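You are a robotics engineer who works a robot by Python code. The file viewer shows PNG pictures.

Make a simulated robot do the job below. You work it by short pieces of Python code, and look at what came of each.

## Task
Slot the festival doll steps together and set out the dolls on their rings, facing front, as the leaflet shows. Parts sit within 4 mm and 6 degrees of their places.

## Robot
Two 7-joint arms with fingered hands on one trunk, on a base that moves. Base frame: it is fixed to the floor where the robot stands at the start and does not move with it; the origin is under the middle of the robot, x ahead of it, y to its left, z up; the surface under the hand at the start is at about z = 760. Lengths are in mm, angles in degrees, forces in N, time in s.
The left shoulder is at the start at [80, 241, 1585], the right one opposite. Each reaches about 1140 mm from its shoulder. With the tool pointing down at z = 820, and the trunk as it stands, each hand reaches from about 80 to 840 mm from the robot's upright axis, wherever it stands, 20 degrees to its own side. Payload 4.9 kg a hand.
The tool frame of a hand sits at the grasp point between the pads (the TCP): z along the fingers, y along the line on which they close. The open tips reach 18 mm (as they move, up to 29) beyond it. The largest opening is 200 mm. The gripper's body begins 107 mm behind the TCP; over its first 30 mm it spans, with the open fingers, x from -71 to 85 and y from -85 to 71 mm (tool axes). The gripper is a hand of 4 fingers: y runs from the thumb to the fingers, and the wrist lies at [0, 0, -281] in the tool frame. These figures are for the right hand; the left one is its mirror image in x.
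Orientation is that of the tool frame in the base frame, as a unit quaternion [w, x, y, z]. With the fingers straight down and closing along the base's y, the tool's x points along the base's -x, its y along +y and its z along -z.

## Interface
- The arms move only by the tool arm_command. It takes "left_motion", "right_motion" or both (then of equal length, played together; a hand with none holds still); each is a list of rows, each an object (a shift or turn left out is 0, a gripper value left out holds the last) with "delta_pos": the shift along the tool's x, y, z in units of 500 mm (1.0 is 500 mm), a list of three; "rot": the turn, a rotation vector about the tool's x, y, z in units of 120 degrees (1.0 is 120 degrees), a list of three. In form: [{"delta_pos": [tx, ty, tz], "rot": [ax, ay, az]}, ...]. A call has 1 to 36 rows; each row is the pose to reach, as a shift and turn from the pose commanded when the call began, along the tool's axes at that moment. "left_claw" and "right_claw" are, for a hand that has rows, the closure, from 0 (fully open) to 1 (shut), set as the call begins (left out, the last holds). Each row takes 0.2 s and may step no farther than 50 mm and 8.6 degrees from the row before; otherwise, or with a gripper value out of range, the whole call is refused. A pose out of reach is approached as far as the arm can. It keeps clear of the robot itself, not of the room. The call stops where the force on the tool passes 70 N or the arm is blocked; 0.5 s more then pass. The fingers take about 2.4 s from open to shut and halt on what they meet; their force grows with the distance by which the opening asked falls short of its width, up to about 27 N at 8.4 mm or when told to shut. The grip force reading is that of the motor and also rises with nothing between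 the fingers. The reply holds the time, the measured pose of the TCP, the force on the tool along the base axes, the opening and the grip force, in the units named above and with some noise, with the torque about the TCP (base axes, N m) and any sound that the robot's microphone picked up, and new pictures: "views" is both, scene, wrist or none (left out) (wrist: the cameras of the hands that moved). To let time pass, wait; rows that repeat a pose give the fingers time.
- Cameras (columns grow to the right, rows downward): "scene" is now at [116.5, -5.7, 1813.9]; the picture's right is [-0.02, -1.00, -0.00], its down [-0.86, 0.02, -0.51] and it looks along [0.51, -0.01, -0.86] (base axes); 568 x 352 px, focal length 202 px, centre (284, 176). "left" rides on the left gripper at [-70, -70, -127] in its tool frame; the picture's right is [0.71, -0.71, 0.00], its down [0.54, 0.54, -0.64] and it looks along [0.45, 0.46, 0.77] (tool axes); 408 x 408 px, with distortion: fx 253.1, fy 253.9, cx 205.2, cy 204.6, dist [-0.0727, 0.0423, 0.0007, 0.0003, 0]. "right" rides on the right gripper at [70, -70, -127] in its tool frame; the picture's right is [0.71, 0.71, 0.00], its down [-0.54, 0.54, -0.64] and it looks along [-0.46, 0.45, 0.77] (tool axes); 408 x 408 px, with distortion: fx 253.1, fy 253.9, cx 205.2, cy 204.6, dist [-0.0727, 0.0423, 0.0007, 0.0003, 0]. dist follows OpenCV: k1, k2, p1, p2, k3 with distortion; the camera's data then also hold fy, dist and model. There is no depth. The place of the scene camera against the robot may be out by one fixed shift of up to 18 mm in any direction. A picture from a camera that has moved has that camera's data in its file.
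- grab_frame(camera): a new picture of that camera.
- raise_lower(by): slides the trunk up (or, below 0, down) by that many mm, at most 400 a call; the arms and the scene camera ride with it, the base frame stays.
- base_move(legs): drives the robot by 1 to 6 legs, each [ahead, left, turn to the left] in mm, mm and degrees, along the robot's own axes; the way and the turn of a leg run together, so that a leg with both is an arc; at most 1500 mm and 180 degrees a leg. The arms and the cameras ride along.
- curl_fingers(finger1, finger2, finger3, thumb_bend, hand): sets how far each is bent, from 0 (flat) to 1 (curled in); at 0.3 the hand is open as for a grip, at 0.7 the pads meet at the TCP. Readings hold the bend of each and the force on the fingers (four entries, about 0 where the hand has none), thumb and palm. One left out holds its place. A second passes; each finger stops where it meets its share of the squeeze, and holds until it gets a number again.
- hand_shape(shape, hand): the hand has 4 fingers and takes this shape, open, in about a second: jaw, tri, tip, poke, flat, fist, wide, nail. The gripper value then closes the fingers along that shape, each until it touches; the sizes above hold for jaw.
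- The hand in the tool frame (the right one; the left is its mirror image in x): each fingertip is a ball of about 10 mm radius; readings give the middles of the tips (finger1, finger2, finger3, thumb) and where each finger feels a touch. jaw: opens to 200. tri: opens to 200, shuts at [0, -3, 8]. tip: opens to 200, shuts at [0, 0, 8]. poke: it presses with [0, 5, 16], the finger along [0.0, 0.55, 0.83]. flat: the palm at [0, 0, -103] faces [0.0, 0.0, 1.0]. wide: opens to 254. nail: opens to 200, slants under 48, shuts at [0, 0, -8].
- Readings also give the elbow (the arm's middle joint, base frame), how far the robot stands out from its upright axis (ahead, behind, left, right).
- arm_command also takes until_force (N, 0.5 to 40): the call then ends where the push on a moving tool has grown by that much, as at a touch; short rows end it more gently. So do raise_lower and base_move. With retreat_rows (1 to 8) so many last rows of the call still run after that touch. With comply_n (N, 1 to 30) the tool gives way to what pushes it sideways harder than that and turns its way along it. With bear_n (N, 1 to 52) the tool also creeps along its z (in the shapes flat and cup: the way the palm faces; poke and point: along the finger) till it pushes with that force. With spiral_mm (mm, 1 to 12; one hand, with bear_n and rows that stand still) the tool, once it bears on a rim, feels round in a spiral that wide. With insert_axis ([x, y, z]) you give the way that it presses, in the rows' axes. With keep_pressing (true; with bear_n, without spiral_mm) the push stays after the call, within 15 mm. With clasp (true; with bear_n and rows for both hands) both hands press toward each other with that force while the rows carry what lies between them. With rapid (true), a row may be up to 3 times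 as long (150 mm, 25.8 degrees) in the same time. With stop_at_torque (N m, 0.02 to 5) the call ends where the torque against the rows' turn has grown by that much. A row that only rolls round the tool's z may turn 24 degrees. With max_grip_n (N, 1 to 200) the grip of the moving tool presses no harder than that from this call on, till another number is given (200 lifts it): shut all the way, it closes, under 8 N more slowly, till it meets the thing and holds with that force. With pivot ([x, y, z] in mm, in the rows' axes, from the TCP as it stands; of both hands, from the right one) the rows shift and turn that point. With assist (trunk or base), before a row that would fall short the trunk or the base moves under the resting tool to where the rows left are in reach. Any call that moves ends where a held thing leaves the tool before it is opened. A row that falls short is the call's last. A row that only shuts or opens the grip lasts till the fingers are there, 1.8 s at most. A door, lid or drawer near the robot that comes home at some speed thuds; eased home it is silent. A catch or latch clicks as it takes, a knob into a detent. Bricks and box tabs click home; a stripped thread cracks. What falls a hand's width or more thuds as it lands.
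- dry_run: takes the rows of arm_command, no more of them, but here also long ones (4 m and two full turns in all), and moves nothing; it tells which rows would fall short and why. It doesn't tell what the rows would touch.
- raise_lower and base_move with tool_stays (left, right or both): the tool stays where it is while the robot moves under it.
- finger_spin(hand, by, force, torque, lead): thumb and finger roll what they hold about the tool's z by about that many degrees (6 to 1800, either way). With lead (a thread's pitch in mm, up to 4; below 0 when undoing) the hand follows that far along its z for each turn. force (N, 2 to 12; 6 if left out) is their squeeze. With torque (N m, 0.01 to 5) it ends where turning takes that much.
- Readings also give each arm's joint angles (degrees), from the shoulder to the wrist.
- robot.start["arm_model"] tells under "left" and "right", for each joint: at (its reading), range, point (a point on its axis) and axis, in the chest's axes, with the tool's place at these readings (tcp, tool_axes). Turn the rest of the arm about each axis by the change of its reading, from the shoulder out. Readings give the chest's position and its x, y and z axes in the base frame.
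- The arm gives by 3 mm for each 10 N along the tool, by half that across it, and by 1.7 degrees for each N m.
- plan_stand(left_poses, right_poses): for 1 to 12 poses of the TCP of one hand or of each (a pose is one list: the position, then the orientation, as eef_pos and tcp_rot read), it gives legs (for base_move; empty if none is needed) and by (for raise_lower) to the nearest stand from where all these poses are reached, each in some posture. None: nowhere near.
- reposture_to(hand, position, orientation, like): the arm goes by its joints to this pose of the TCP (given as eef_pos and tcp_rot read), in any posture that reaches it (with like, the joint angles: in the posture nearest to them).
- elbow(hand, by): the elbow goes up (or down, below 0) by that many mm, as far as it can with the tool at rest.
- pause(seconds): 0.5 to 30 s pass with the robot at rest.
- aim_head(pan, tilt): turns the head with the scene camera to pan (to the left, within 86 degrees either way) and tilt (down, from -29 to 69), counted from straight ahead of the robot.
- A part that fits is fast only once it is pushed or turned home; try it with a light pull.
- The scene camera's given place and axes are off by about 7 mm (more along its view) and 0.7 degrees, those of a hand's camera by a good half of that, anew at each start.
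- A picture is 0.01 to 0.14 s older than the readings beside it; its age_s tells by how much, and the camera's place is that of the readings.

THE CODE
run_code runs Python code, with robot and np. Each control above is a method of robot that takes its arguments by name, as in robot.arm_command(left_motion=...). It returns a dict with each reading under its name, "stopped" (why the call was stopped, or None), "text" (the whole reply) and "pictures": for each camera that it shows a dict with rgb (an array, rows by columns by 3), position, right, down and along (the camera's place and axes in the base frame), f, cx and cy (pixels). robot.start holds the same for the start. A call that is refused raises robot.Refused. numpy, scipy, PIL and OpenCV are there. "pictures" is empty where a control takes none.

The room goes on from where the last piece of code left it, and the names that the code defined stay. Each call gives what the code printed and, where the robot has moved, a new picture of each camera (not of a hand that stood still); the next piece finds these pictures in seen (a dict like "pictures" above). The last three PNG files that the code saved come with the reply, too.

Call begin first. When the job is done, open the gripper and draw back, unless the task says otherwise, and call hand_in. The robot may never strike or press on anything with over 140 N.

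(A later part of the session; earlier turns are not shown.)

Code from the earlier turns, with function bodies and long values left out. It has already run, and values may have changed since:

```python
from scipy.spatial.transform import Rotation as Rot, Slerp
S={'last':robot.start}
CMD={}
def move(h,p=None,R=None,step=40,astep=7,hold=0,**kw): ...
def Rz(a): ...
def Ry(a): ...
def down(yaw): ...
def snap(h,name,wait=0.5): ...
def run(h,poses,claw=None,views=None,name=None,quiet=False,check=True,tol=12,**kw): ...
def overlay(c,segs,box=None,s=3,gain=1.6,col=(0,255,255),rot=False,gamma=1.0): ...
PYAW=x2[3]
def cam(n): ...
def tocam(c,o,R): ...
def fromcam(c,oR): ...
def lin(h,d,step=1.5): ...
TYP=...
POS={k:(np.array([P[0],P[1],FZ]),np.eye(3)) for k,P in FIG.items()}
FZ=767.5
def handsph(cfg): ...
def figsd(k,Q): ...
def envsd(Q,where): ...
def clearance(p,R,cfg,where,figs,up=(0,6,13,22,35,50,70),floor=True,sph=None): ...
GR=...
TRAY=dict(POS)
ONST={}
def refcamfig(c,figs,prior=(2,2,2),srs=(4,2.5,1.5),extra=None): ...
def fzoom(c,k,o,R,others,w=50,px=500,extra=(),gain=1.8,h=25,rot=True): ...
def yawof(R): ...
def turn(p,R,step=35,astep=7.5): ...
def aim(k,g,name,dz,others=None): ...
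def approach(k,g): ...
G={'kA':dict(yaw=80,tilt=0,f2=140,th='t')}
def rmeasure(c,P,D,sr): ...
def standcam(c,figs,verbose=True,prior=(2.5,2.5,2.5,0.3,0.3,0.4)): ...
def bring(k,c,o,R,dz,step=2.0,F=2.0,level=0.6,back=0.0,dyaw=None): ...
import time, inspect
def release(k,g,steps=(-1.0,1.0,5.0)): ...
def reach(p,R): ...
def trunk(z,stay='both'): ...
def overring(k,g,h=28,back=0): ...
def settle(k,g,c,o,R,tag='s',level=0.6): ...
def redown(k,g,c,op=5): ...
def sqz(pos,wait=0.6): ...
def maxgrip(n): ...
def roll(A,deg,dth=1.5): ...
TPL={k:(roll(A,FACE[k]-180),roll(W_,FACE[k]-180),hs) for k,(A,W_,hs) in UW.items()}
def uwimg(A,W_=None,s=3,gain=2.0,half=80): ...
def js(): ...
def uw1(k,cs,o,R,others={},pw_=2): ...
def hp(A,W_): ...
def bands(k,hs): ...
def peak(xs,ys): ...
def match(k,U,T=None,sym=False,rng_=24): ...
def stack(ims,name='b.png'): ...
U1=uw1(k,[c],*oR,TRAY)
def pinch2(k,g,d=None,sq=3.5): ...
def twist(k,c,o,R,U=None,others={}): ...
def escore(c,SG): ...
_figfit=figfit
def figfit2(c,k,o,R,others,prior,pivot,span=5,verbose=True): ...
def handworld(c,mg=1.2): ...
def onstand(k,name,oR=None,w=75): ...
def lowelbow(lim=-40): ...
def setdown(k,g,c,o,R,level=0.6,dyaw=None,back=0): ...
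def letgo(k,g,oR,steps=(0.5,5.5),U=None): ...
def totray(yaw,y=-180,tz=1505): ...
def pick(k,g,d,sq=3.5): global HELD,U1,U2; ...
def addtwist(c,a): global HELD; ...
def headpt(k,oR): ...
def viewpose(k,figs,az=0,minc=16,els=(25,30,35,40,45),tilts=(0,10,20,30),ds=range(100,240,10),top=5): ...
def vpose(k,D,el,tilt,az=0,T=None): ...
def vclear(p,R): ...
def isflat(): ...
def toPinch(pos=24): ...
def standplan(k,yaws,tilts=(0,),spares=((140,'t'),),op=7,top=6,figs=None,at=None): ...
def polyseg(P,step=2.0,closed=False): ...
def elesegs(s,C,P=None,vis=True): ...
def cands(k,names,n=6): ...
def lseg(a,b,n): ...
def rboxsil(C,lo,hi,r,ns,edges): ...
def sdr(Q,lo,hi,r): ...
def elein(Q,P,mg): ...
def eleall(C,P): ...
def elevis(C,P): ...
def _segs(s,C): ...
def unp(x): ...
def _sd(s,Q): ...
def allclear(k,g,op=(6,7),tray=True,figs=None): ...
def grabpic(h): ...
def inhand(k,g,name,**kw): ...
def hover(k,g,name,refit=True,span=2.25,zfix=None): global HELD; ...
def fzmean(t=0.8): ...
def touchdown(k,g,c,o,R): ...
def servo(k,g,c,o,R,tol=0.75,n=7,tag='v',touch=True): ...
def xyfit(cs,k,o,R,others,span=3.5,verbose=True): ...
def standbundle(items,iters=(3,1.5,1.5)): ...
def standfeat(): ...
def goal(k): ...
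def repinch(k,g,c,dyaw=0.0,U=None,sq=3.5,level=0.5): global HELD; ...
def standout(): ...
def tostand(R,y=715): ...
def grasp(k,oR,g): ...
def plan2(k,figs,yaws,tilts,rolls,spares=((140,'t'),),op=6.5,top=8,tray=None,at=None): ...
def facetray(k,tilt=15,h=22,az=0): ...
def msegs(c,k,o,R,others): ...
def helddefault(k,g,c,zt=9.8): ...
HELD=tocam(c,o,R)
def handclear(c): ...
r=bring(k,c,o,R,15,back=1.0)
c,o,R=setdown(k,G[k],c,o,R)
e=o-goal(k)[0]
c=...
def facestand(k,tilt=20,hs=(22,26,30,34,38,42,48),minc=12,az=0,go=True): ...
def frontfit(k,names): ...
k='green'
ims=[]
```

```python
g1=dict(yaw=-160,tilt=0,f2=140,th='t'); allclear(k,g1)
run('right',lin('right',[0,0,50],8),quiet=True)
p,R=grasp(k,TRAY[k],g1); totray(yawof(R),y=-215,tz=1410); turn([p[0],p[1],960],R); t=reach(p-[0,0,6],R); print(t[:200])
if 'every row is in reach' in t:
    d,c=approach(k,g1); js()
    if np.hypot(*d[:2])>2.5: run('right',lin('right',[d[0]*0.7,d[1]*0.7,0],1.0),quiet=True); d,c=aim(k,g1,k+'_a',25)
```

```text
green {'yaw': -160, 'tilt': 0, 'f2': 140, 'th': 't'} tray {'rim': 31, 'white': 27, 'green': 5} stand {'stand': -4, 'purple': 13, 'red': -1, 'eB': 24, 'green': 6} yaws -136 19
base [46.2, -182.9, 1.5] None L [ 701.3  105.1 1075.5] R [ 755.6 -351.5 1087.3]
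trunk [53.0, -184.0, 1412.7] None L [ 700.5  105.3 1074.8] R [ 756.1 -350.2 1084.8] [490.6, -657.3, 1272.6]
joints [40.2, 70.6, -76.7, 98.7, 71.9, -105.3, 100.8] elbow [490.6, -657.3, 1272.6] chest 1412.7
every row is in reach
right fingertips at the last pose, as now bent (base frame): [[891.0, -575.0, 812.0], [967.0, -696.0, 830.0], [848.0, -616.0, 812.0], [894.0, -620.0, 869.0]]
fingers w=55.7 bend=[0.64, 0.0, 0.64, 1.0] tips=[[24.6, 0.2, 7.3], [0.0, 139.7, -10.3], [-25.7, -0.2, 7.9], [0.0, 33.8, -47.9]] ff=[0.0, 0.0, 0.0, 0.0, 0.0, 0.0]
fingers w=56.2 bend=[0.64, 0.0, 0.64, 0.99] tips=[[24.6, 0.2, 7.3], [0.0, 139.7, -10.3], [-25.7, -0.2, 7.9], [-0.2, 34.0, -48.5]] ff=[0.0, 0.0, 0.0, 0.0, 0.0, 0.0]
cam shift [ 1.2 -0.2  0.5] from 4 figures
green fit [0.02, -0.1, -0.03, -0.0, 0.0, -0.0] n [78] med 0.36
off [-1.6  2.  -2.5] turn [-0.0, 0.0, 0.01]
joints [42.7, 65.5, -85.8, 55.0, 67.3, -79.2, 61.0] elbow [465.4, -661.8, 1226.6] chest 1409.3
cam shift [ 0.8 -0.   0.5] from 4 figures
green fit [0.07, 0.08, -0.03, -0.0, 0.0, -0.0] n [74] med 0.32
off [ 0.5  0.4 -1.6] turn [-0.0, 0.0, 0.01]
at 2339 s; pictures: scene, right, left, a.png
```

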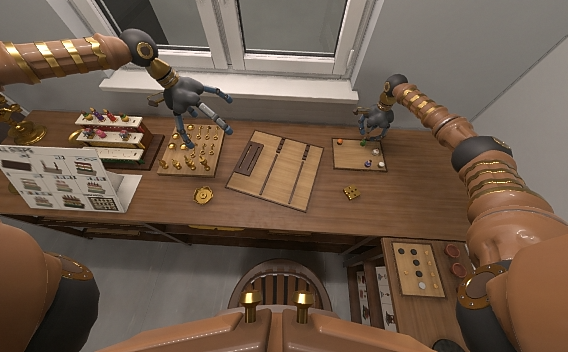

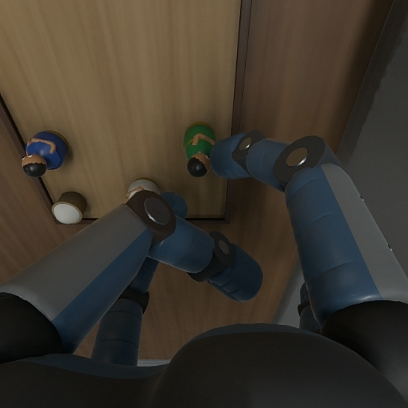

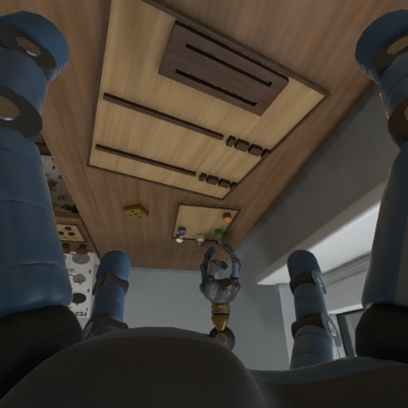

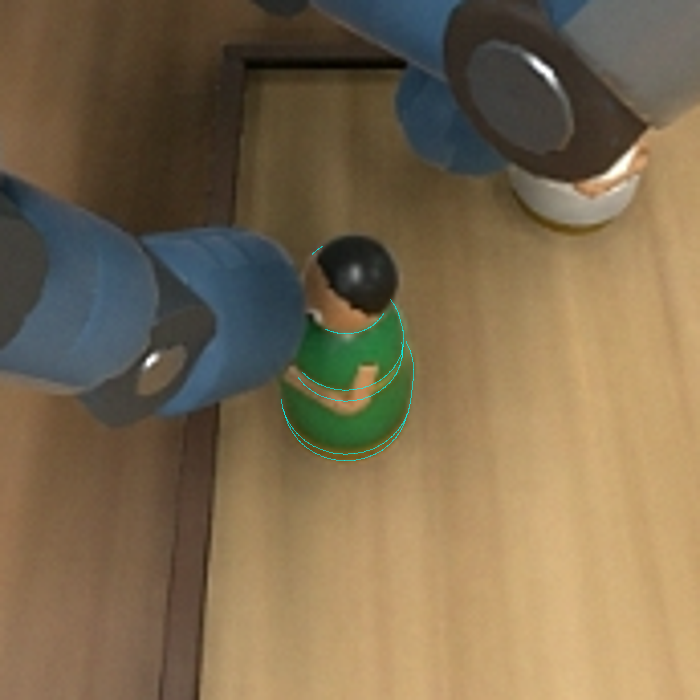

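```python
def inhand(k,g,name,others={},new=True,px=700,span=1.5):
    c=cam(snap('right',name) if new else name); p,Rt=c['tcp']; pv=np.array(g.get('at',GR[TYP[k]][0]),float); o,R=helddefault(k,g,c); pr=(1,1,0.1,1.5,1.5,3 if TYP[k]=='ele' else 0.01)
    o,R=_figfit([c],k,o,R,others,prior=pr,pivot=pv,srs=(1.5,1.25,1.0))
    q=S['last']; print('grip point in tool',(Rt.T@(o+R@pv-p)).round(1),'axis',np.degrees(R[:2,2]).round(1),'base z',o[2].round(1),q['right_finger forces'],q.get('right_touch'),q.get('right_mean force'))
    fzoom(c,k,o,R,others,w=60,px=px).save('a.png'); return tocam(c,o,R)
pick(k,g1,d)
```

```text
cam shift [ 0.7 -1.5 -0.3] from 4 figures
green fit [0.04, 0.03, -0.02, 0.0, -0.0, -0.0] n [75] med 0.24
off [-1.2  0.7  0.4] turn [0.0, -0.0, 0.01]
green fit [0.05, 0.11, 0.0, 0.0, -0.0, -0.0] n [66] med 0.19
facing {'eyes': (2.4, 0.83), 'arms': (4.5, 0.7)} sym {'eyes': (-18.0, 0.99), 'arms': (9.9, 0.59)}
pos 19.0 0.0 0.0 [0.08, -0.02, 0.13] [20.5, -0.7, 8.0] [-19.2, -0.1, 8.1] None
pos 14.0 2.3 2.3 [-0.18, 0.34, 0.22] [15.8, 0.1, 9.1] [-17.5, 0.1, 7.7] [[7.4, 1.0, 8.5], None, [-7.9, 0.8, 9.0], None]
green fit [0.85, -0.54, 0.0, 0.14, -0.77, -0.0] n [47] med 0.22
grip point in tool [-0.2  1.3  9.8] axis [-0.8 -0.1] base z 779.0 [2.3, 0.0, 2.4, 0.1, 0.0, 0.1] [[8.0, 1.1, 9.5], None, [-8.3, 1.2, 8.5], None] [0.15, -0.09, -0.3]
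facing vs template {'eyes': (4.5, 0.75), 'arms': (7.4, 0.64)} vs before {'eyes': (1.5, 0.77), 'arms': (1.2, 0.81)}
at 2353 s; pictures: scene, right, a.png, b.png
```

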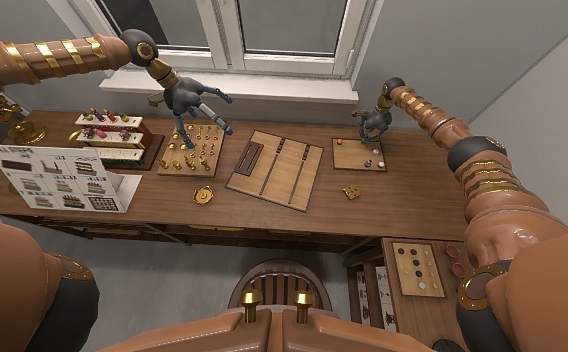

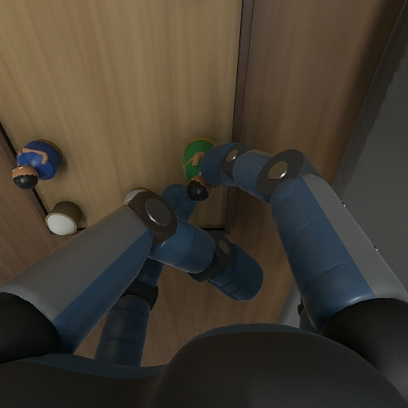

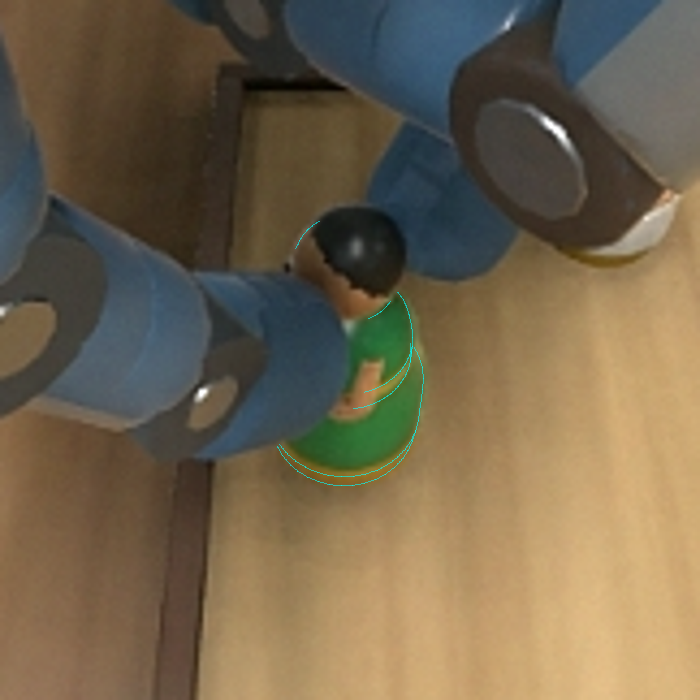

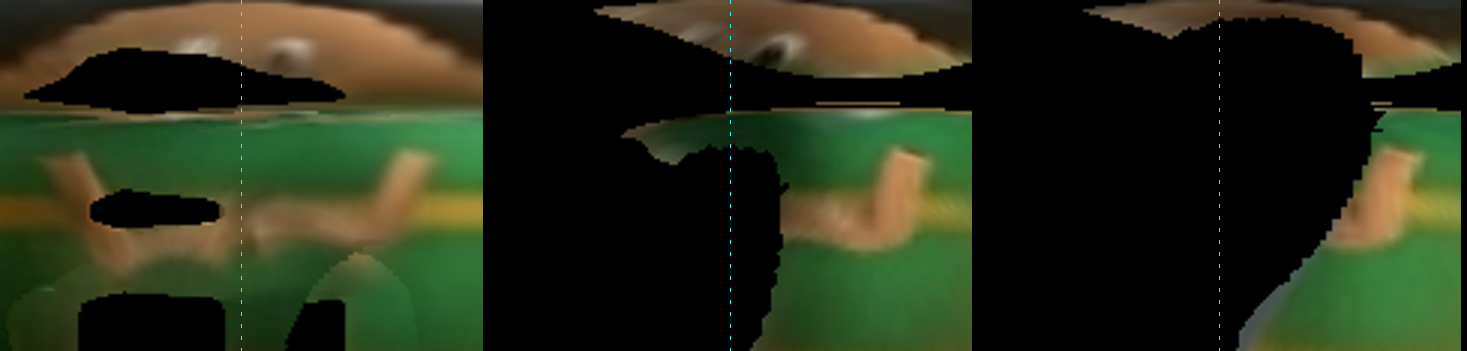

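```python
def settray(k,g,xy,face):
    oR=(np.r_[xy,FZ],Rz(face)); p,R=grasp(k,oR,g); r=GR[TYP[k]][1]+9
    print({a:round(b) for a,b in clearance(p,R,(r+8,g['f2'],r+8,g['th']),'tray',{j:v for j,v in TRAY.items() if j!=k}).items() if b<40})
    run('right',lin('right',[0,0,75],6),quiet=True); turn(np.r_[p[:2],CMD['right'][0][2]],R,step=15,astep=5); move('right',p+[0,0,6],R,step=6,until_force=2.5,quiet=True)
    f0=fzmean(1.0); run('right',lin('right',[0,0,-3],0.5),until_force=2.0,quiet=True)
    for i in range(12):
        f=fzmean(0.7)-f0
        if f>0.55: break
        run('right',lin('right',[0,0,-0.7],0.7),quiet=True)
    print('touch',round(f,2),i); assert f>0.55
    c=cam(snap('right','tmp')); o,Ro=fromcam(c,HELD); sqz(r+0.5,0.5); sqz(r+6,0.5)
    TRAY[k]=(np.r_[o[:2],FZ],Rz(np.degrees(np.arctan2(Ro[1,0],Ro[0,0]))))
    run('right',lin('right',[0,0,24],2.0),until_force=2.0,quiet=True); run('right',lin('right',[0,0,16],4.0),quiet=True)
    c=refcamfig(cam(snap('right','tmp')),{j:v for j,v in TRAY.items() if j!=k}); TRAY[k]=POS[k]=xyfit([c],k,*TRAY[k],TRAY); fzoom(c,k,*TRAY[k],TRAY,w=70,px=700).save('a.png'); print(TRAY[k][0])
settray(k,g1,[785,-510],170)
```

```text
{'floor': 35, 'rim': 35}
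touch 0.8 7
pos 18.0 0.0 0.0 [-0.16, -0.16, 0.09] [20.1, 0.1, 7.5] [-19.7, -0.2, 7.9] None
pos 23.5 0.1 0.1 [0.19, 0.16, -0.03] [25.8, 0.6, 8.2] [-24.9, 0.6, 8.0] None
cam shift [0. 0. 0.] from 1 figures
green fit [-0.03, 0.15, -0.0, 0.0, -0.0, -0.0] n [67] med 0.3
[ 784.8 -508.9  767.5]
at 2388 s; pictures: scene, right, a.png
```

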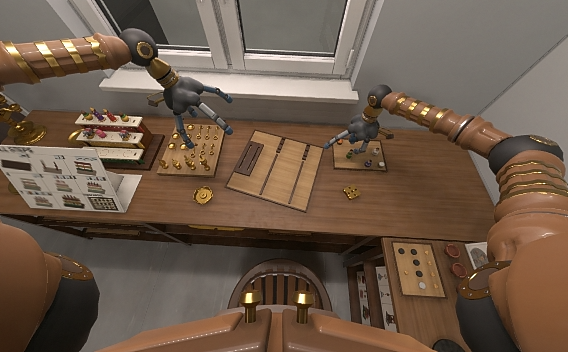

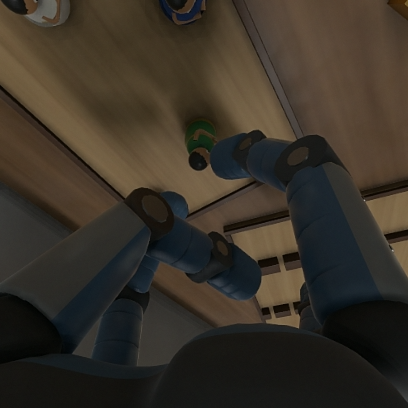

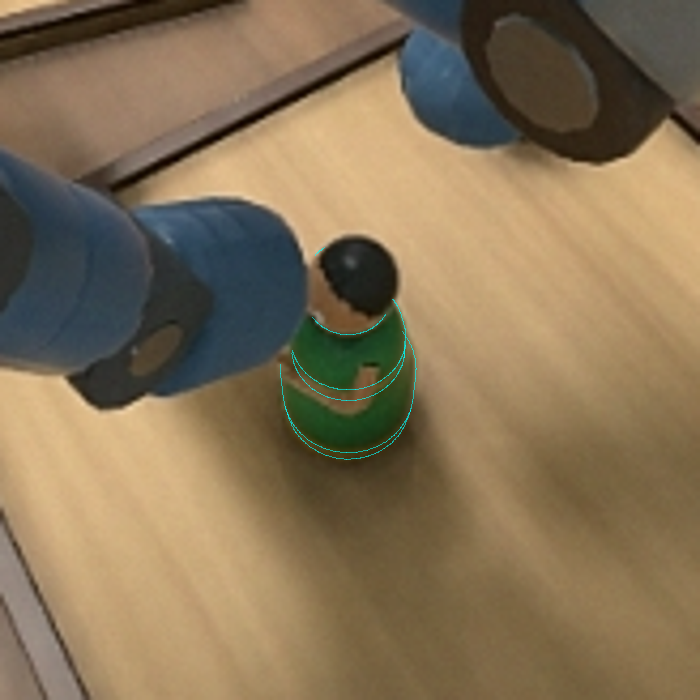

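```python
run('right',lin('right',[0,0,30],8),quiet=True); maxgrip(20); sqz(30,0.5); UF=facetray(k)
```

```text
pos 30 0.0 0.0 [0.01, -0.11, -0.11] [28.5, 0.0, 8.0] [-29.9, 0.0, 8.0] None
yaw -54 {'green': 13}
cam shift [-0.4  1.2  0.6] from 4 figures
cam shift [-0.4  1.2  0.5] from 4 figures
green fit [-0.51, -0.1, -0.02, -0.0, 0.0, 0.0] n [89, 86] med 0.19
sym {'eyes': (-0.6, 0.96), 'arms': (-0.5, 0.69)} tpl {'eyes': (-0.3, 0.64), 'arms': (10.8, 0.29)}
at 2398 s; pictures: scene, right, b.png
```

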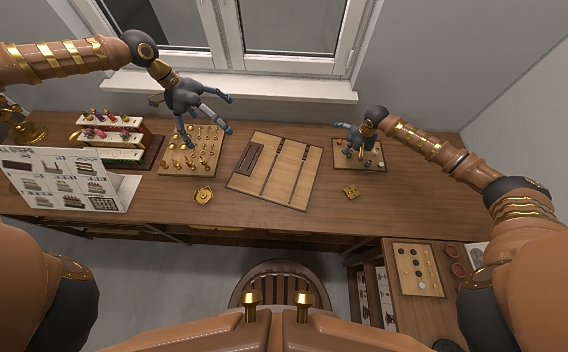

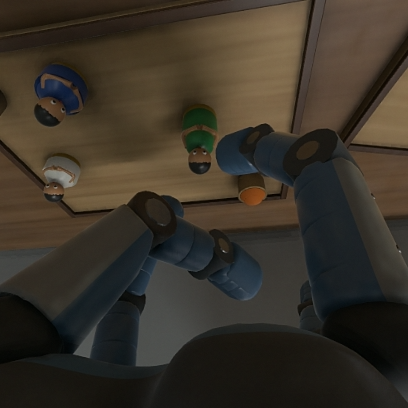

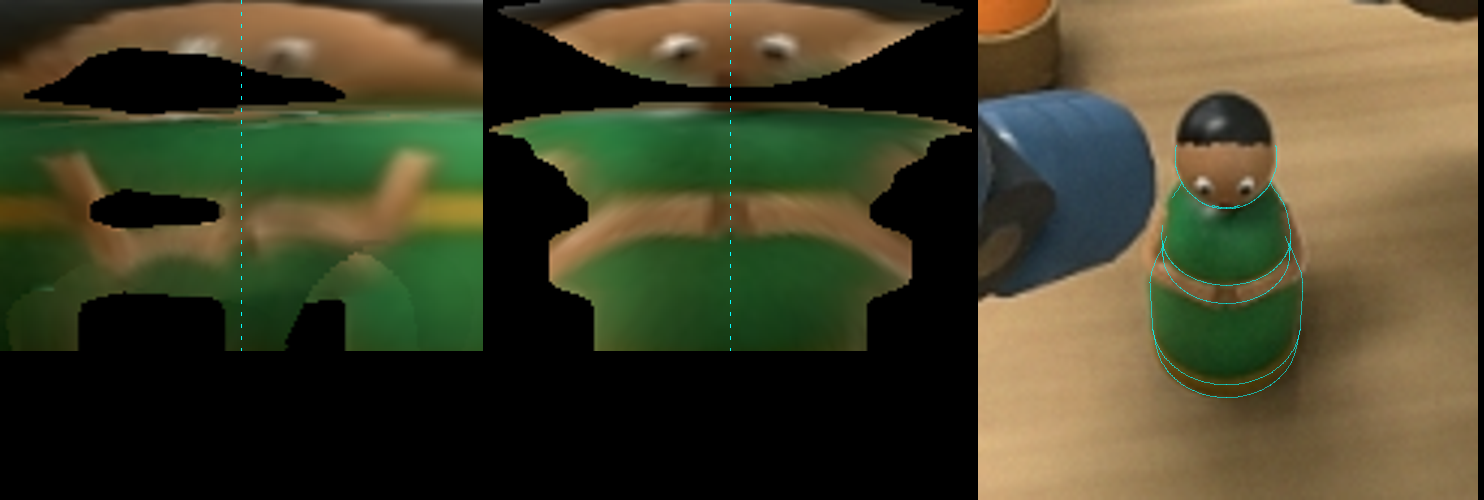

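```python
TRAY[k]=POS[k]=(TRAY[k][0]+[-0.5,-0.1,0],TRAY[k][1]@Rz(-0.5)); TPL[k]=(roll(UF[0],0.5),roll(UF[1],0.5),UF[2])
G[k]=dict(yaw=115,tilt=-14,f2=140,th='t'); allclear(k,G[k])
run('right',lin('right',[0,0,40],8),quiet=True); d,c=approach(k,G[k]); js()
if np.hypot(*d[:2])>2.5: run('right',lin('right',[d[0]*0.7,d[1]*0.7,0],1.0),quiet=True); d,c=aim(k,G[k],k+'_a',25)
pick(k,G[k],d)
```

```text
green {'yaw': 115, 'tilt': -14, 'f2': 140, 'th': 't'} tray {'green': 5} stand {'stand': 8, 'leaf': 22, 'kB': 21, 'purple': 19, 'red': 28, 'eB': 12, 'pink': 9, 'green': 6} yaws -75 -66
fingers w=56.0 bend=[0.64, 0.0, 0.64, 0.99] tips=[[25.3, -0.2, 8.1], [0.0, 139.7, -10.3], [-24.9, -0.8, 7.6], [0.0, 35.3, -49.0]] ff=[0.0, 0.0, 0.0, 0.0, 0.1, 0.1]
fingers w=55.5 bend=[0.64, 0.0, 0.64, 1.0] tips=[[25.3, -0.2, 8.1], [0.0, 139.7, -10.3], [-24.9, -0.8, 7.6], [-0.4, 34.6, -47.8]] ff=[0.0, 0.0, 0.0, 0.0, 0.0, 0.1]
cam shift [-0.5  0.1  1.4] from 4 figures
green fit [0.06, 0.23, -0.05, -0.0, -0.0, -0.0] n [102] med 0.42
off [ 0.1  0.  -0.8] turn [0.21, 0.19, -0.01]
joints [62.1, 57.5, -95.0, 92.8, 52.0, -73.9, 20.7] elbow [351.8, -730.2, 1165.6] chest 1410.0
cam shift [-0.3  0.1  1.2] from 4 figures
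green fit [-0.08, 0.13, -0.02, -0.0, -0.0, 0.0] n [102] med 0.31
off [-1.4  0.6 -0.6] turn [0.21, 0.2, -0.01]
green fit [-0.1, 0.16, 0.0, 0.0, 0.0, 0.0] n [79] med 0.23
facing {'eyes': (1.4, 0.88), 'arms': (1.9, 0.53)} sym {'eyes': (0.3, 0.77), 'arms': (-1.4, 0.46)}
pos 19.0 0.0 0.0 [-0.21, 0.19, 0.05] [20.6, -0.7, 8.6] [-20.0, 0.5, 8.1] None
pos 14.0 1.7 1.9 [-0.15, 0.01, 0.9] [17.7, -0.2, 8.5] [-16.1, 0.0, 9.0] [[10.0, -0.3, 8.9], None, [-7.0, -0.3, 9.3], None]
green fit [-0.73, 0.24, -0.01, 0.39, -0.3, -0.0] n [43] med 0.21
grip point in tool [ 0.  -0.3  9.7] axis [-0.3 -0.2] base z 778.8 [2.7, 0.0, 2.6, 0.1, 0.1, 0.0] [[9.4, 0.6, 10.5], None, [-7.2, 0.4, 10.5], None] [-0.08, -0.19, -0.18]
facing vs template {'eyes': (0.2, 0.23), 'arms': (-3.0, 0.32)} vs before {'eyes': (-1.6, 0.21), 'arms': (-2.5, 0.2)}
at 2423 s; pictures: scene, right, a.png, b.png
```

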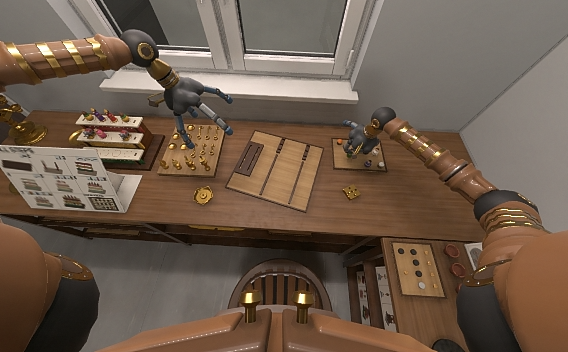

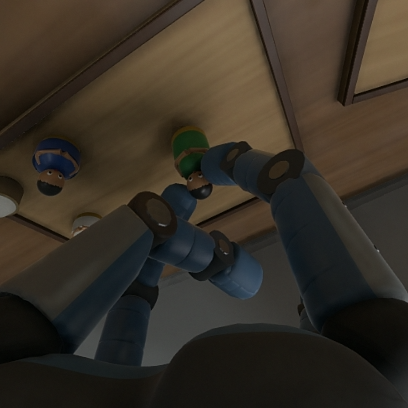

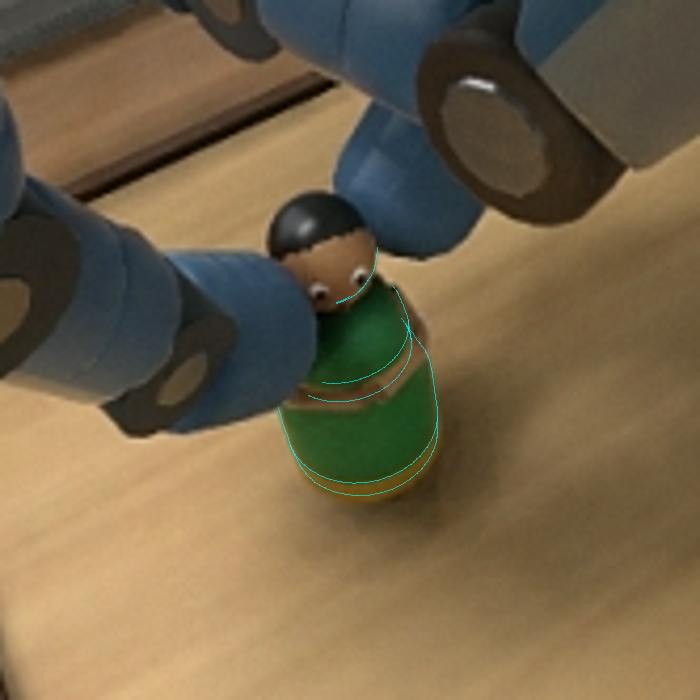

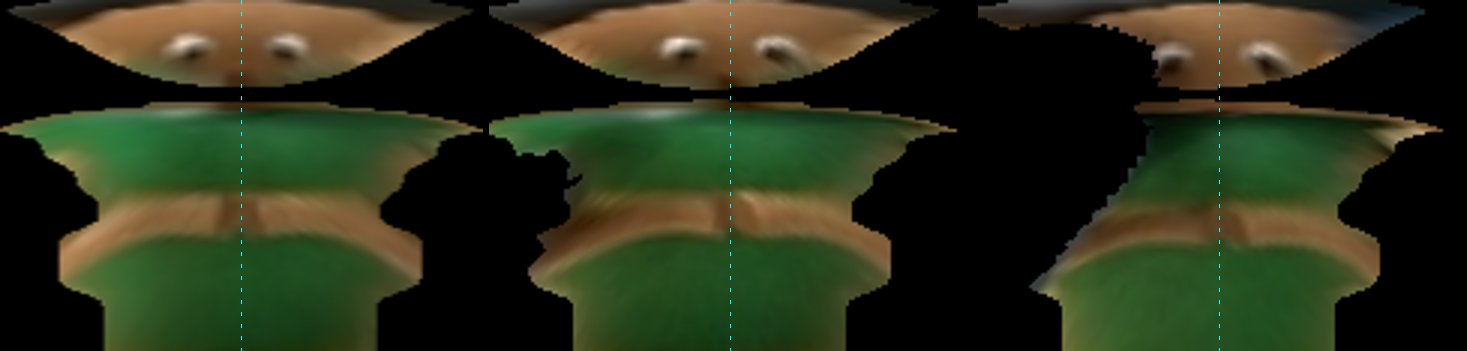

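```python
def figfit2(c,k,o,R,others,prior,pivot,span=3,verbose=True,tr=None):
    pv=np.array(pivot,float); SG=msegs(c,k,o,R,others); sc=[]; tr=(1.5 if span>2.5 else 0.5) if tr is None else tr
    u=o+R@pv-c['position']; u[2]=0; u/=np.linalg.norm(u); w=np.cross([0,0,1],u); ts=np.arange(-tr,tr+0.01,0.5); an=np.arange(-span,span+0.1,0.75)
    best=(escore(c,o+SG@R.T),0,0,0,0)
    def ps(t1,t2,a,b):
        Rr=Rot.from_rotvec(np.radians(a*w+b*u)).as_matrix()@R; return o+u*t1*1.4+w*t2+R@pv-Rr@pv,Rr
    def sco(*x): oo,Rr=ps(*x); return (escore(c,oo+SG@Rr.T)-0.004*(x[0]**2+x[1]**2)-0.002*(x[2]**2+x[3]**2),)+x
    for it in range(2):
        best=max(sco(t,best[2],a,best[4]) for t in ts for a in an); best=max(sco(best[1],t,best[3],b) for t in ts for b in an)
    if verbose: print('  coarse',np.round(best,2))
    return _figfit([c],k,*ps(*best[1:]),others,prior=prior,pivot=pv,srs=(1.25,1.0,1.0),verbose=verbose)
c=cam(k+'_d'); o,R=figfit2(c,k,*fromcam(c,HELD),{},(1,1,0.1,1.5,1.5,0.01),GR[TYP[k]][0]); HELD=tocam(c,o,R); twist(k,c,o,R,U1); print(np.degrees(R[:2,2]))
del TRAY[k]; tostand(grasp(k,goal(k),G[k])[1],y=690); overring(k,G[k],h=45,back=3); c,o,R=hover(k,G[k],k+'_e',span=3.0); handclear(c)
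```

```text
coarse [ 2.9 -1.   0.  -0.8  0. ]
green fit [0.16, 0.06, -0.0, -0.47, -1.13, -0.0] n [58] med 0.18
facing vs template {'eyes': (1.7, 0.78), 'arms': (-0.4, 0.42)} vs before {'eyes': (0.2, 0.8), 'arms': (0.0, 0.42)}
[-2.2  0.6]
trunk [53.0, -184.9, 1502.8] None L [ 700.1  105.1 1075.9] R [ 770.8 -432.4 1021.2] [386.6, -723.8, 1286.6]
base [38.0, 703.9, 2.1] None L [ 692.7 1003.  1075.3] R [ 746.1  549.4 1087.1]
fingers w=53.8 bend=[0.67, 0.0, 0.67, 0.99] tips=[[17.2, -0.3, 9.0], [0.0, 139.7, -10.3], [-16.1, 0.0, 9.0], [0.2, 35.2, -47.5]] ff=[2.6, 0.0, 2.6, 0.0, 0.0, 0.0]
joints [50.7, 64.7, -88.7, 108.6, 58.5, -87.1, 32.3] elbow [429.4, 193.3, 1317.6] chest 1505.3
base off [-2.8 -1.4 44. ] turn [0.28, -0.2, 0.13] [2.6, 2.6] [0.27, -0.05, -0.15] [17.2, -0.3, 9.0] [-16.1, 0.0, 9.0]
{}
at 2446 s; pictures: scene, right, left, b.png, a.png
```

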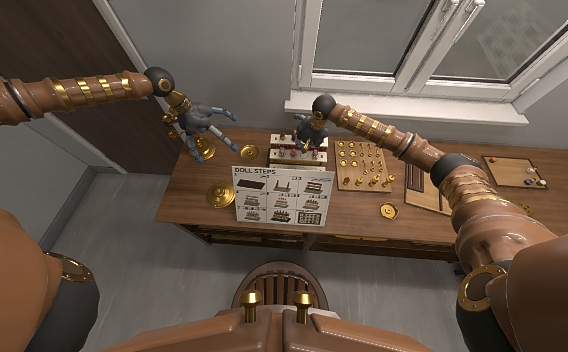

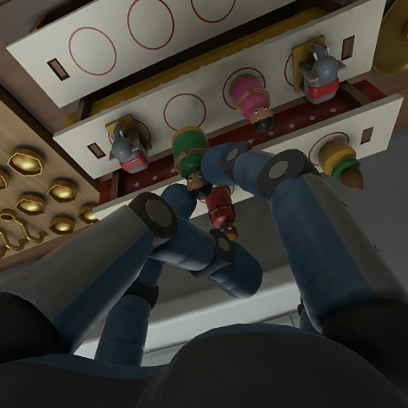

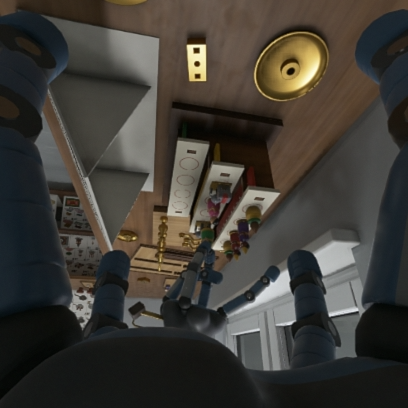

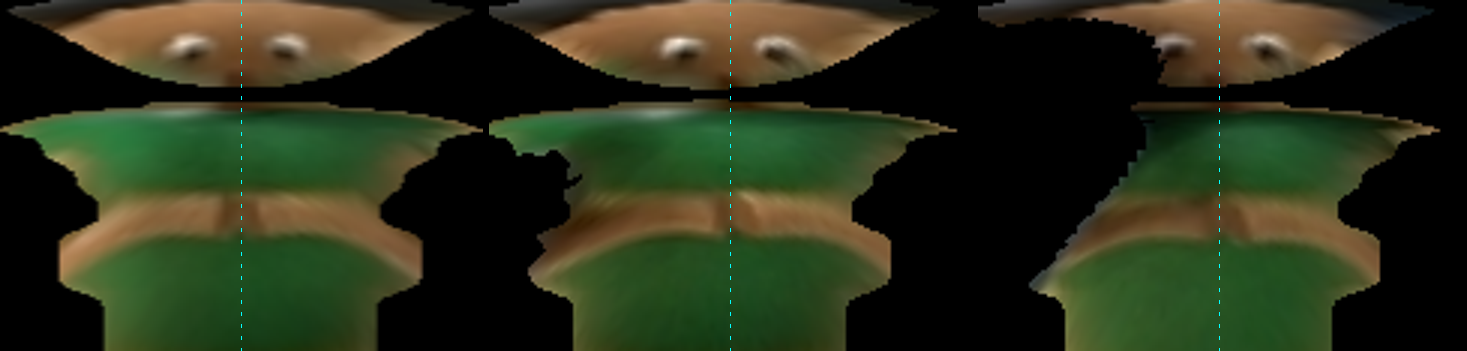

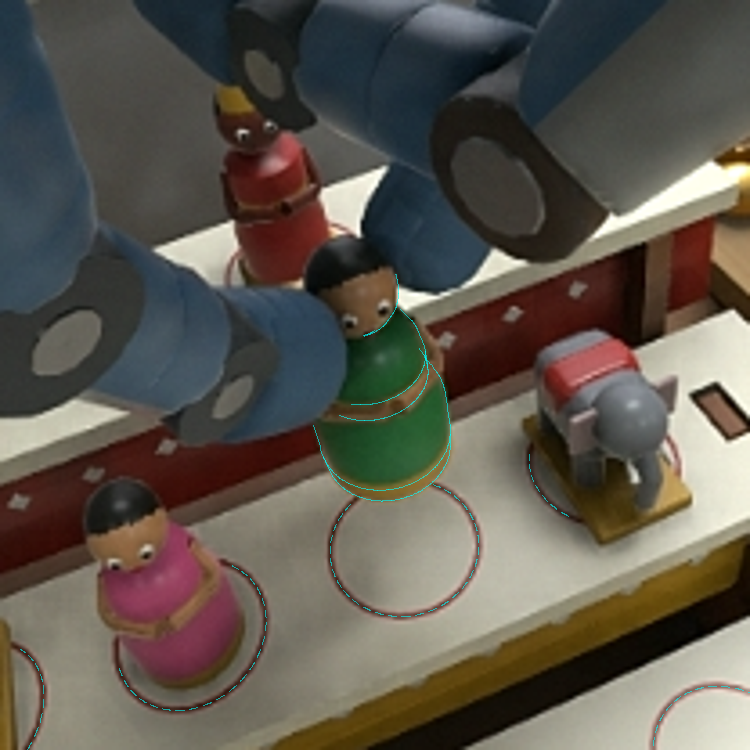

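```python
r=bring(k,c,o,R,15,back=1.0); assert not r['stopped']; c,o,R=hover(k,G[k],k+'_f'); handclear(c)
c,o,R=setdown(k,G[k],c,o,R); handclear(c); U2=twist(k,c,o,R,U1)
```

```text
base off [-0.6 -0.2 13.7] turn [0.06, 0.06, -0.36] [2.5, 2.5] [-0.66, -0.07, -0.38] [17.2, -0.3, 9.0] [-16.1, 0.0, 9.0]
{'pink': 18.9, 'stand': 17.1}
base off [ 1.5 -0.4  3.9] turn [-0.9, -1.7, 0.1] [2.6, 2.6] [0.3, -0.1, -0.35] [17.2, -0.3, 9.0] [-16.1, 0.0, 9.0]
touch force 1.45 steps 4
   depth fix 0.3
base off [ 0.5 -0.1 -0. ] turn [-1.61, -0.67, 0.1] [2.7, 3.1] [0.05, -0.9, 1.27] [17.2, -0.3, 9.0] [-16.1, 0.0, 9.0]
{'purple': 18.0, 'eB': 17.0, 'pink': 12.4, 'stand': 10.9}
facing vs template {'eyes': (1.3, 0.6), 'arms': (-1.2, 0.43)} vs before {'eyes': (-0.7, 0.59), 'arms': (1.7, 0.5)}
at 2462 s; pictures: scene, right, a.png, b.png
```

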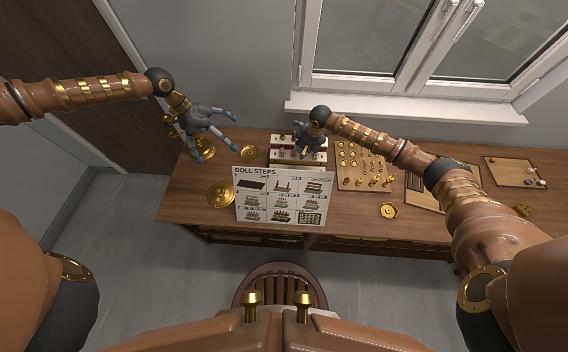

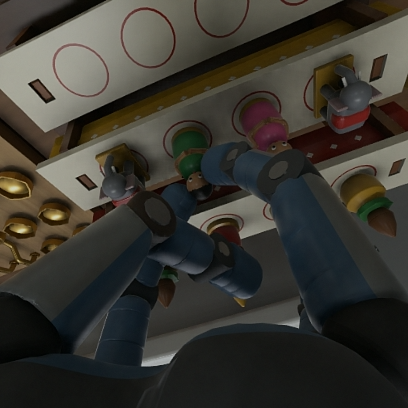

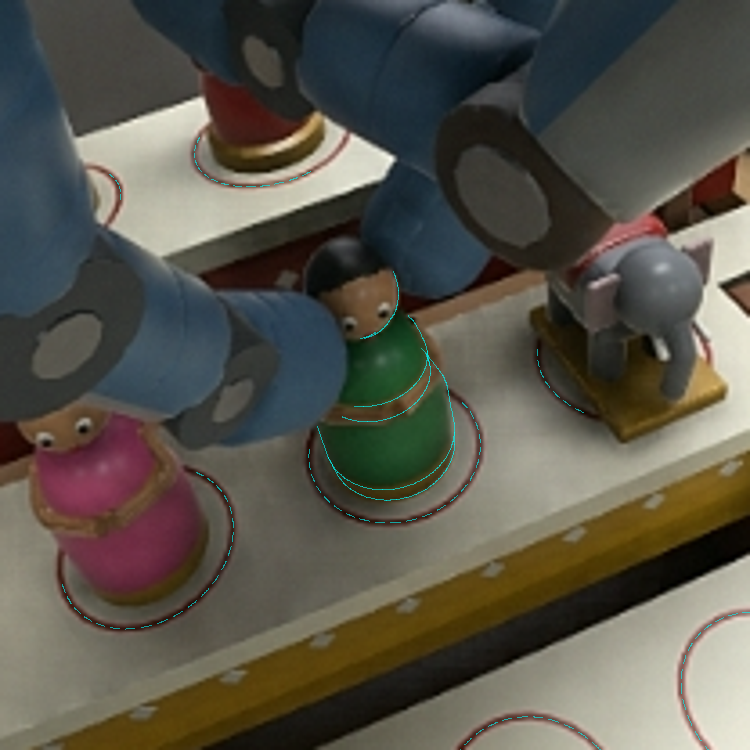

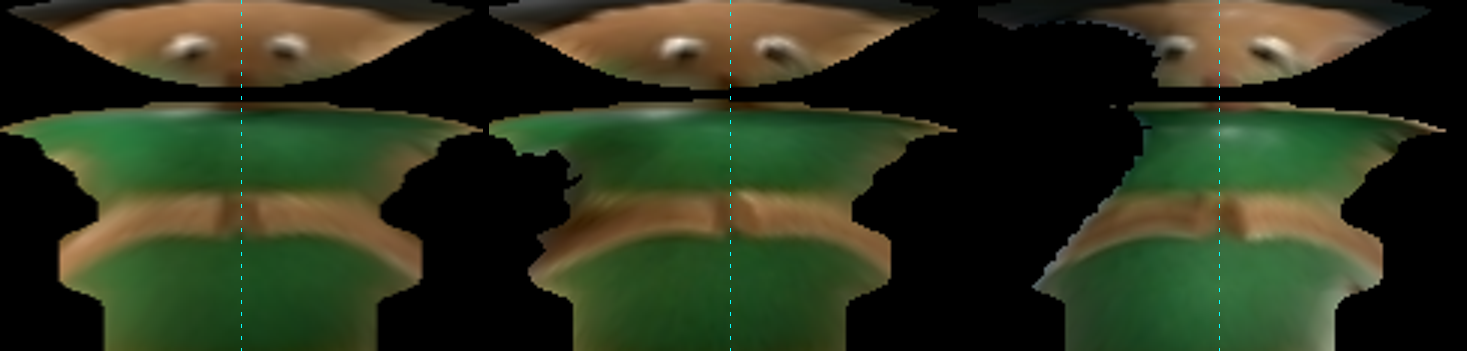

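```python
c=letgo(k,G[k],(o,R),steps=(0.5,4.0),U=U1)
run('right',lin('right',[0,0,30],8),quiet=True); maxgrip(20); sqz(30,0.5); U=facestand(k,tilt=17,minc=15)
```

```text
pos 18.0 0.0 0.1 [0.16, 0.31, 0.36] [19.5, 0.4, 8.5] [-19.8, 0.0, 8.1] None
pos 21.5 0.0 0.0 [0.0, 0.11, -0.08] [22.0, -0.7, 8.8] [-22.3, -0.1, 8.9] None
green fit [-0.2, 0.13, -0.01, 0.0, -0.0, -0.0] n [70] med 0.27
green stands off [-0.2  1.1 -0. ] turn [0.0, -0.0, 0.11]
facing vs template {'eyes': (3.5, 0.77), 'arms': (4.9, 0.36)} vs before {'eyes': (1.9, 0.76), 'arms': (3.6, 0.57)}
green fit [0.12, 0.33, -0.0, 0.0, -0.0, -0.0] n [77] med 0.26
green stands off [-0.   0.9 -0. ] turn [0.0, -0.0, 0.11]
facing {'eyes': (2.6, 0.75), 'arms': (3.4, 0.5)}
green fit [0.02, 0.08, -0.0, -0.0, -0.0, 0.0] n [86] med 0.22
green stands off [-0.  1. -0.] turn [-0.0, -0.0, 0.11]
pos 30 0.1 0.0 [0.08, -0.06, 0.28] [29.8, 0.8, 8.0] [-30.2, 0.5, 7.9] None
h 30 {'stand': 28, 'leaf': 21, 'kA': 29, 'kB': 25, 'red': 24, 'pink': 25, 'green': 17}
green fit [-0.13, 0.21, -0.01, 0.0, -0.0, 0.0] n [91, 93] med 0.37
green off [-0.2  0.7 -0. ] cam az [0.2, 0.2] sym {'eyes': (0.8, 0.9), 'arms': (4.1, 0.6)} tpl {'eyes': (2.3, 0.84), 'arms': (3.1, 0.63)}
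at 2483 s; pictures: scene, right, a.png, b.png
```

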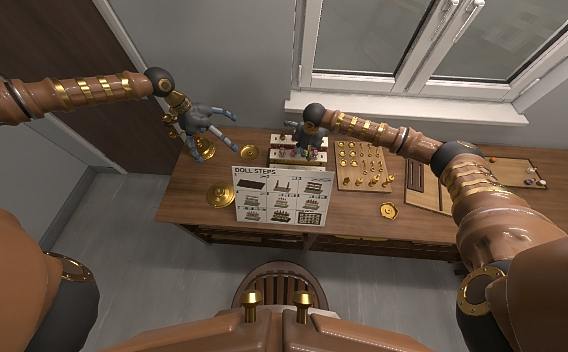

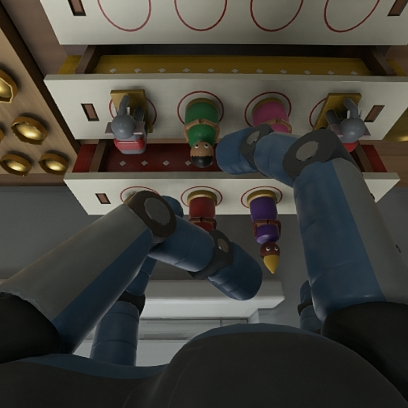

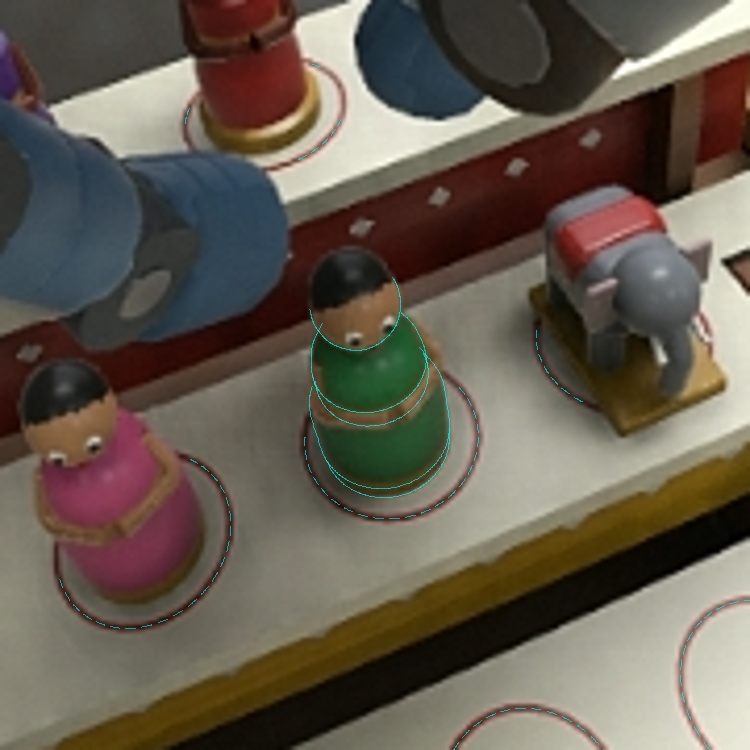

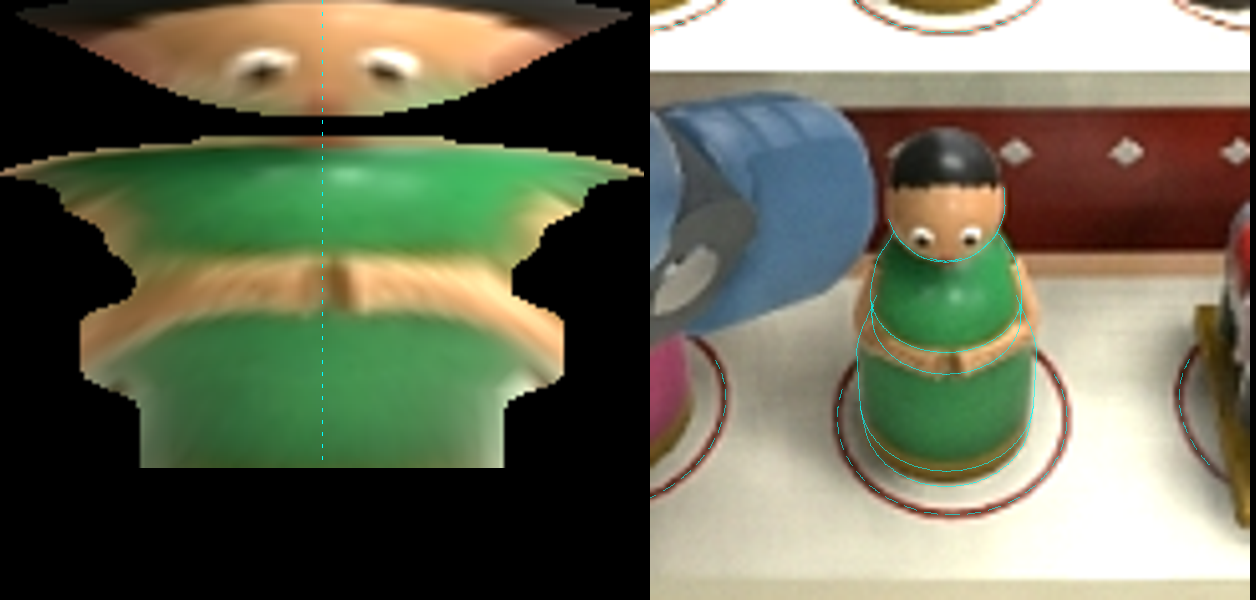

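```python
def clear3(p,R,H,figs,slope=0.0,ups=(0,5,10,17,25,35,50,70,95,120),back=45):
    Q=p+H[:,:3]@R.T; u=np.array(ups,float); Q=Q[None]+np.c_[-np.minimum(u*slope,back),0*u,u][:,None]; D={n:float((d-H[:,3]).min()) for n,d in envsd(Q,'stand').items()}
    for j,(o,Ro) in figs.items():
        if np.abs(o[1]-p[1])<200: D[j]=float((figsd(j,(Q-o)@Ro)-H[:,3]).min())
    return D
def plan3(k,figs,yaws,tilts,spares,slopes=(0,),rolls=(0,),op=6,top=8,at=None):
    r=GR[TYP[k]][1]+9; out=[]; F={j:goal(j) for j in figs if j!=k}
    for f2,th in spares:
        H=handsph((r+op,f2,r+op,th))
        for yaw in yaws:
            for tilt in tilts:
                for ro in rolls:
                    g=dict(yaw=yaw,tilt=tilt,roll=ro,f2=f2,th=th)
                    if at is not None: g['at']=at
                    for sl_ in slopes:
                        p,R=grasp(k,goal(k),g); b=clear3(p,R,H,F,sl_,back=15)
                        tip=sorted(b.items(),key=lambda x:x[1]); st_=b.pop('stand'); v=min(min(b.values()),st_+6)
                        out.append((round(v,1),round(st_,1),[(a,round(x)) for a,x in tip[:3]],g,sl_))
    out.sort(key=lambda x:-x[0]); return out[:top]
t0=time.time()
for kk in ('wbowl','obowl'):
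    print(kk)
    for x in plan3(kk,list(ONST),(-105,-90,-75),(-8,-14,-20),((140,'t'),('t',140),(100,'t')),slopes=(0,0.3),top=4): print(x)
    for x in plan3(kk,list(ONST),(75,90,105),(0,8,14,20),((140,'t'),('t',140),(100,'t'),(60,'t'),('t',100)),slopes=(0,0.3),top=6): print(x)
print(time.time()-t0)
```

```text
wbowl
(-1.0, 3.8, [('leaf', -1), ('stand', 4), ('eA', 14)], {'yaw': -105, 'tilt': -14, 'roll': 0, 'f2': 't', 'th': 140}, 0)
(-1.9, -7.9, [('stand', -8), ('leaf', 0), ('eA', 4)], {'yaw': -105, 'tilt': -8, 'roll': 0, 'f2': 100, 'th': 't'}, 0.3)
(-4.7, 4.0, [('leaf', -5), ('stand', 4), ('eA', 7)], {'yaw': -105, 'tilt': -8, 'roll': 0, 'f2': 't', 'th': 140}, 0)
(-5.4, -11.4, [('stand', -11), ('leaf', -1), ('eA', 3)], {'yaw': -105, 'tilt': -14, 'roll': 0, 'f2': 100, 'th': 't'}, 0)
(9.8, 3.8, [('stand', 4), ('eA', 14), ('leaf', 15)], {'yaw': 75, 'tilt': 14, 'roll': 0, 'f2': 60, 'th': 't'}, 0)
(9.8, 3.8, [('stand', 4), ('leaf', 12), ('eA', 14)], {'yaw': 90, 'tilt': 14, 'roll': 0, 'f2': 60, 'th': 't'}, 0)
(9.8, 3.8, [('stand', 4), ('eA', 14), ('leaf', 15)], {'yaw': 105, 'tilt': 14, 'roll': 0, 'f2': 60, 'th': 't'}, 0)
(9.7, 3.7, [('stand', 4), ('leaf', 13), ('eA', 21)], {'yaw': 75, 'tilt': 20, 'roll': 0, 'f2': 60, 'th': 't'}, 0)
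(9.7, 3.7, [('stand', 4), ('leaf', 12), ('eA', 21)], {'yaw': 105, 'tilt': 20, 'roll': 0, 'f2': 60, 'th': 't'}, 0)
(9.5, 3.7, [('stand', 4), ('leaf', 9), ('eA', 21)], {'yaw': 90, 'tilt': 20, 'roll': 0, 'f2': 60, 'th': 't'}, 0)
obowl
(-1.9, -7.9, [('stand', -8), ('leaf', -2), ('eB', 4)], {'yaw': -105, 'tilt': -8, 'roll': 0, 'f2': 100, 'th': 't'}, 0.3)
(-5.4, -11.4, [('stand', -11), ('leaf', -3), ('eB', 3)], {'yaw': -105, 'tilt': -14, 'roll': 0, 'f2': 100, 'th': 't'}, 0)
(-6.1, -12.1, [('stand', -12), ('eB', 4), ('kB', 9)], {'yaw': -105, 'tilt': -8, 'roll': 0, 'f2': 100, 'th': 't'}, 0)
(-9.1, -15.1, [('stand', -15), ('kB', 5), ('eB', 7)], {'yaw': -105, 'tilt': -8, 'roll': 0, 'f2': 140, 'th': 't'}, 0)
(9.8, 3.8, [('stand', 4), ('gusset', 13), ('leaf', 13)], {'yaw': 75, 'tilt': 14, 'roll': 0, 'f2': 60, 'th': 't'}, 0)
(9.8, 3.8, [('stand', 4), ('leaf', 10), ('gusset', 14)], {'yaw': 90, 'tilt': 14, 'roll': 0, 'f2': 60, 'th': 't'}, 0)
(9.8, 3.8, [('stand', 4), ('leaf', 13), ('eB', 14)], {'yaw': 105, 'tilt': 14, 'roll': 0, 'f2': 60, 'th': 't'}, 0)
(9.7, 3.7, [('stand', 4), ('leaf', 10), ('eB', 21)], {'yaw': 105, 'tilt': 20, 'roll': 0, 'f2': 60, 'th': 't'}, 0)
(7.4, 3.7, [('stand', 4), ('leaf', 7), ('gusset', 14)], {'yaw': 90, 'tilt': 20, 'roll': 0, 'f2': 60, 'th': 't'}, 0)
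(7.1, 4.0, [('stand', 4), ('eB', 7), ('leaf', 15)], {'yaw': 75, 'tilt': 8, 'roll': 0, 'f2': 60, 'th': 't'}, 0)
3.121523380279541
at 2483 s; pictures: none, as the robot has not moved
```

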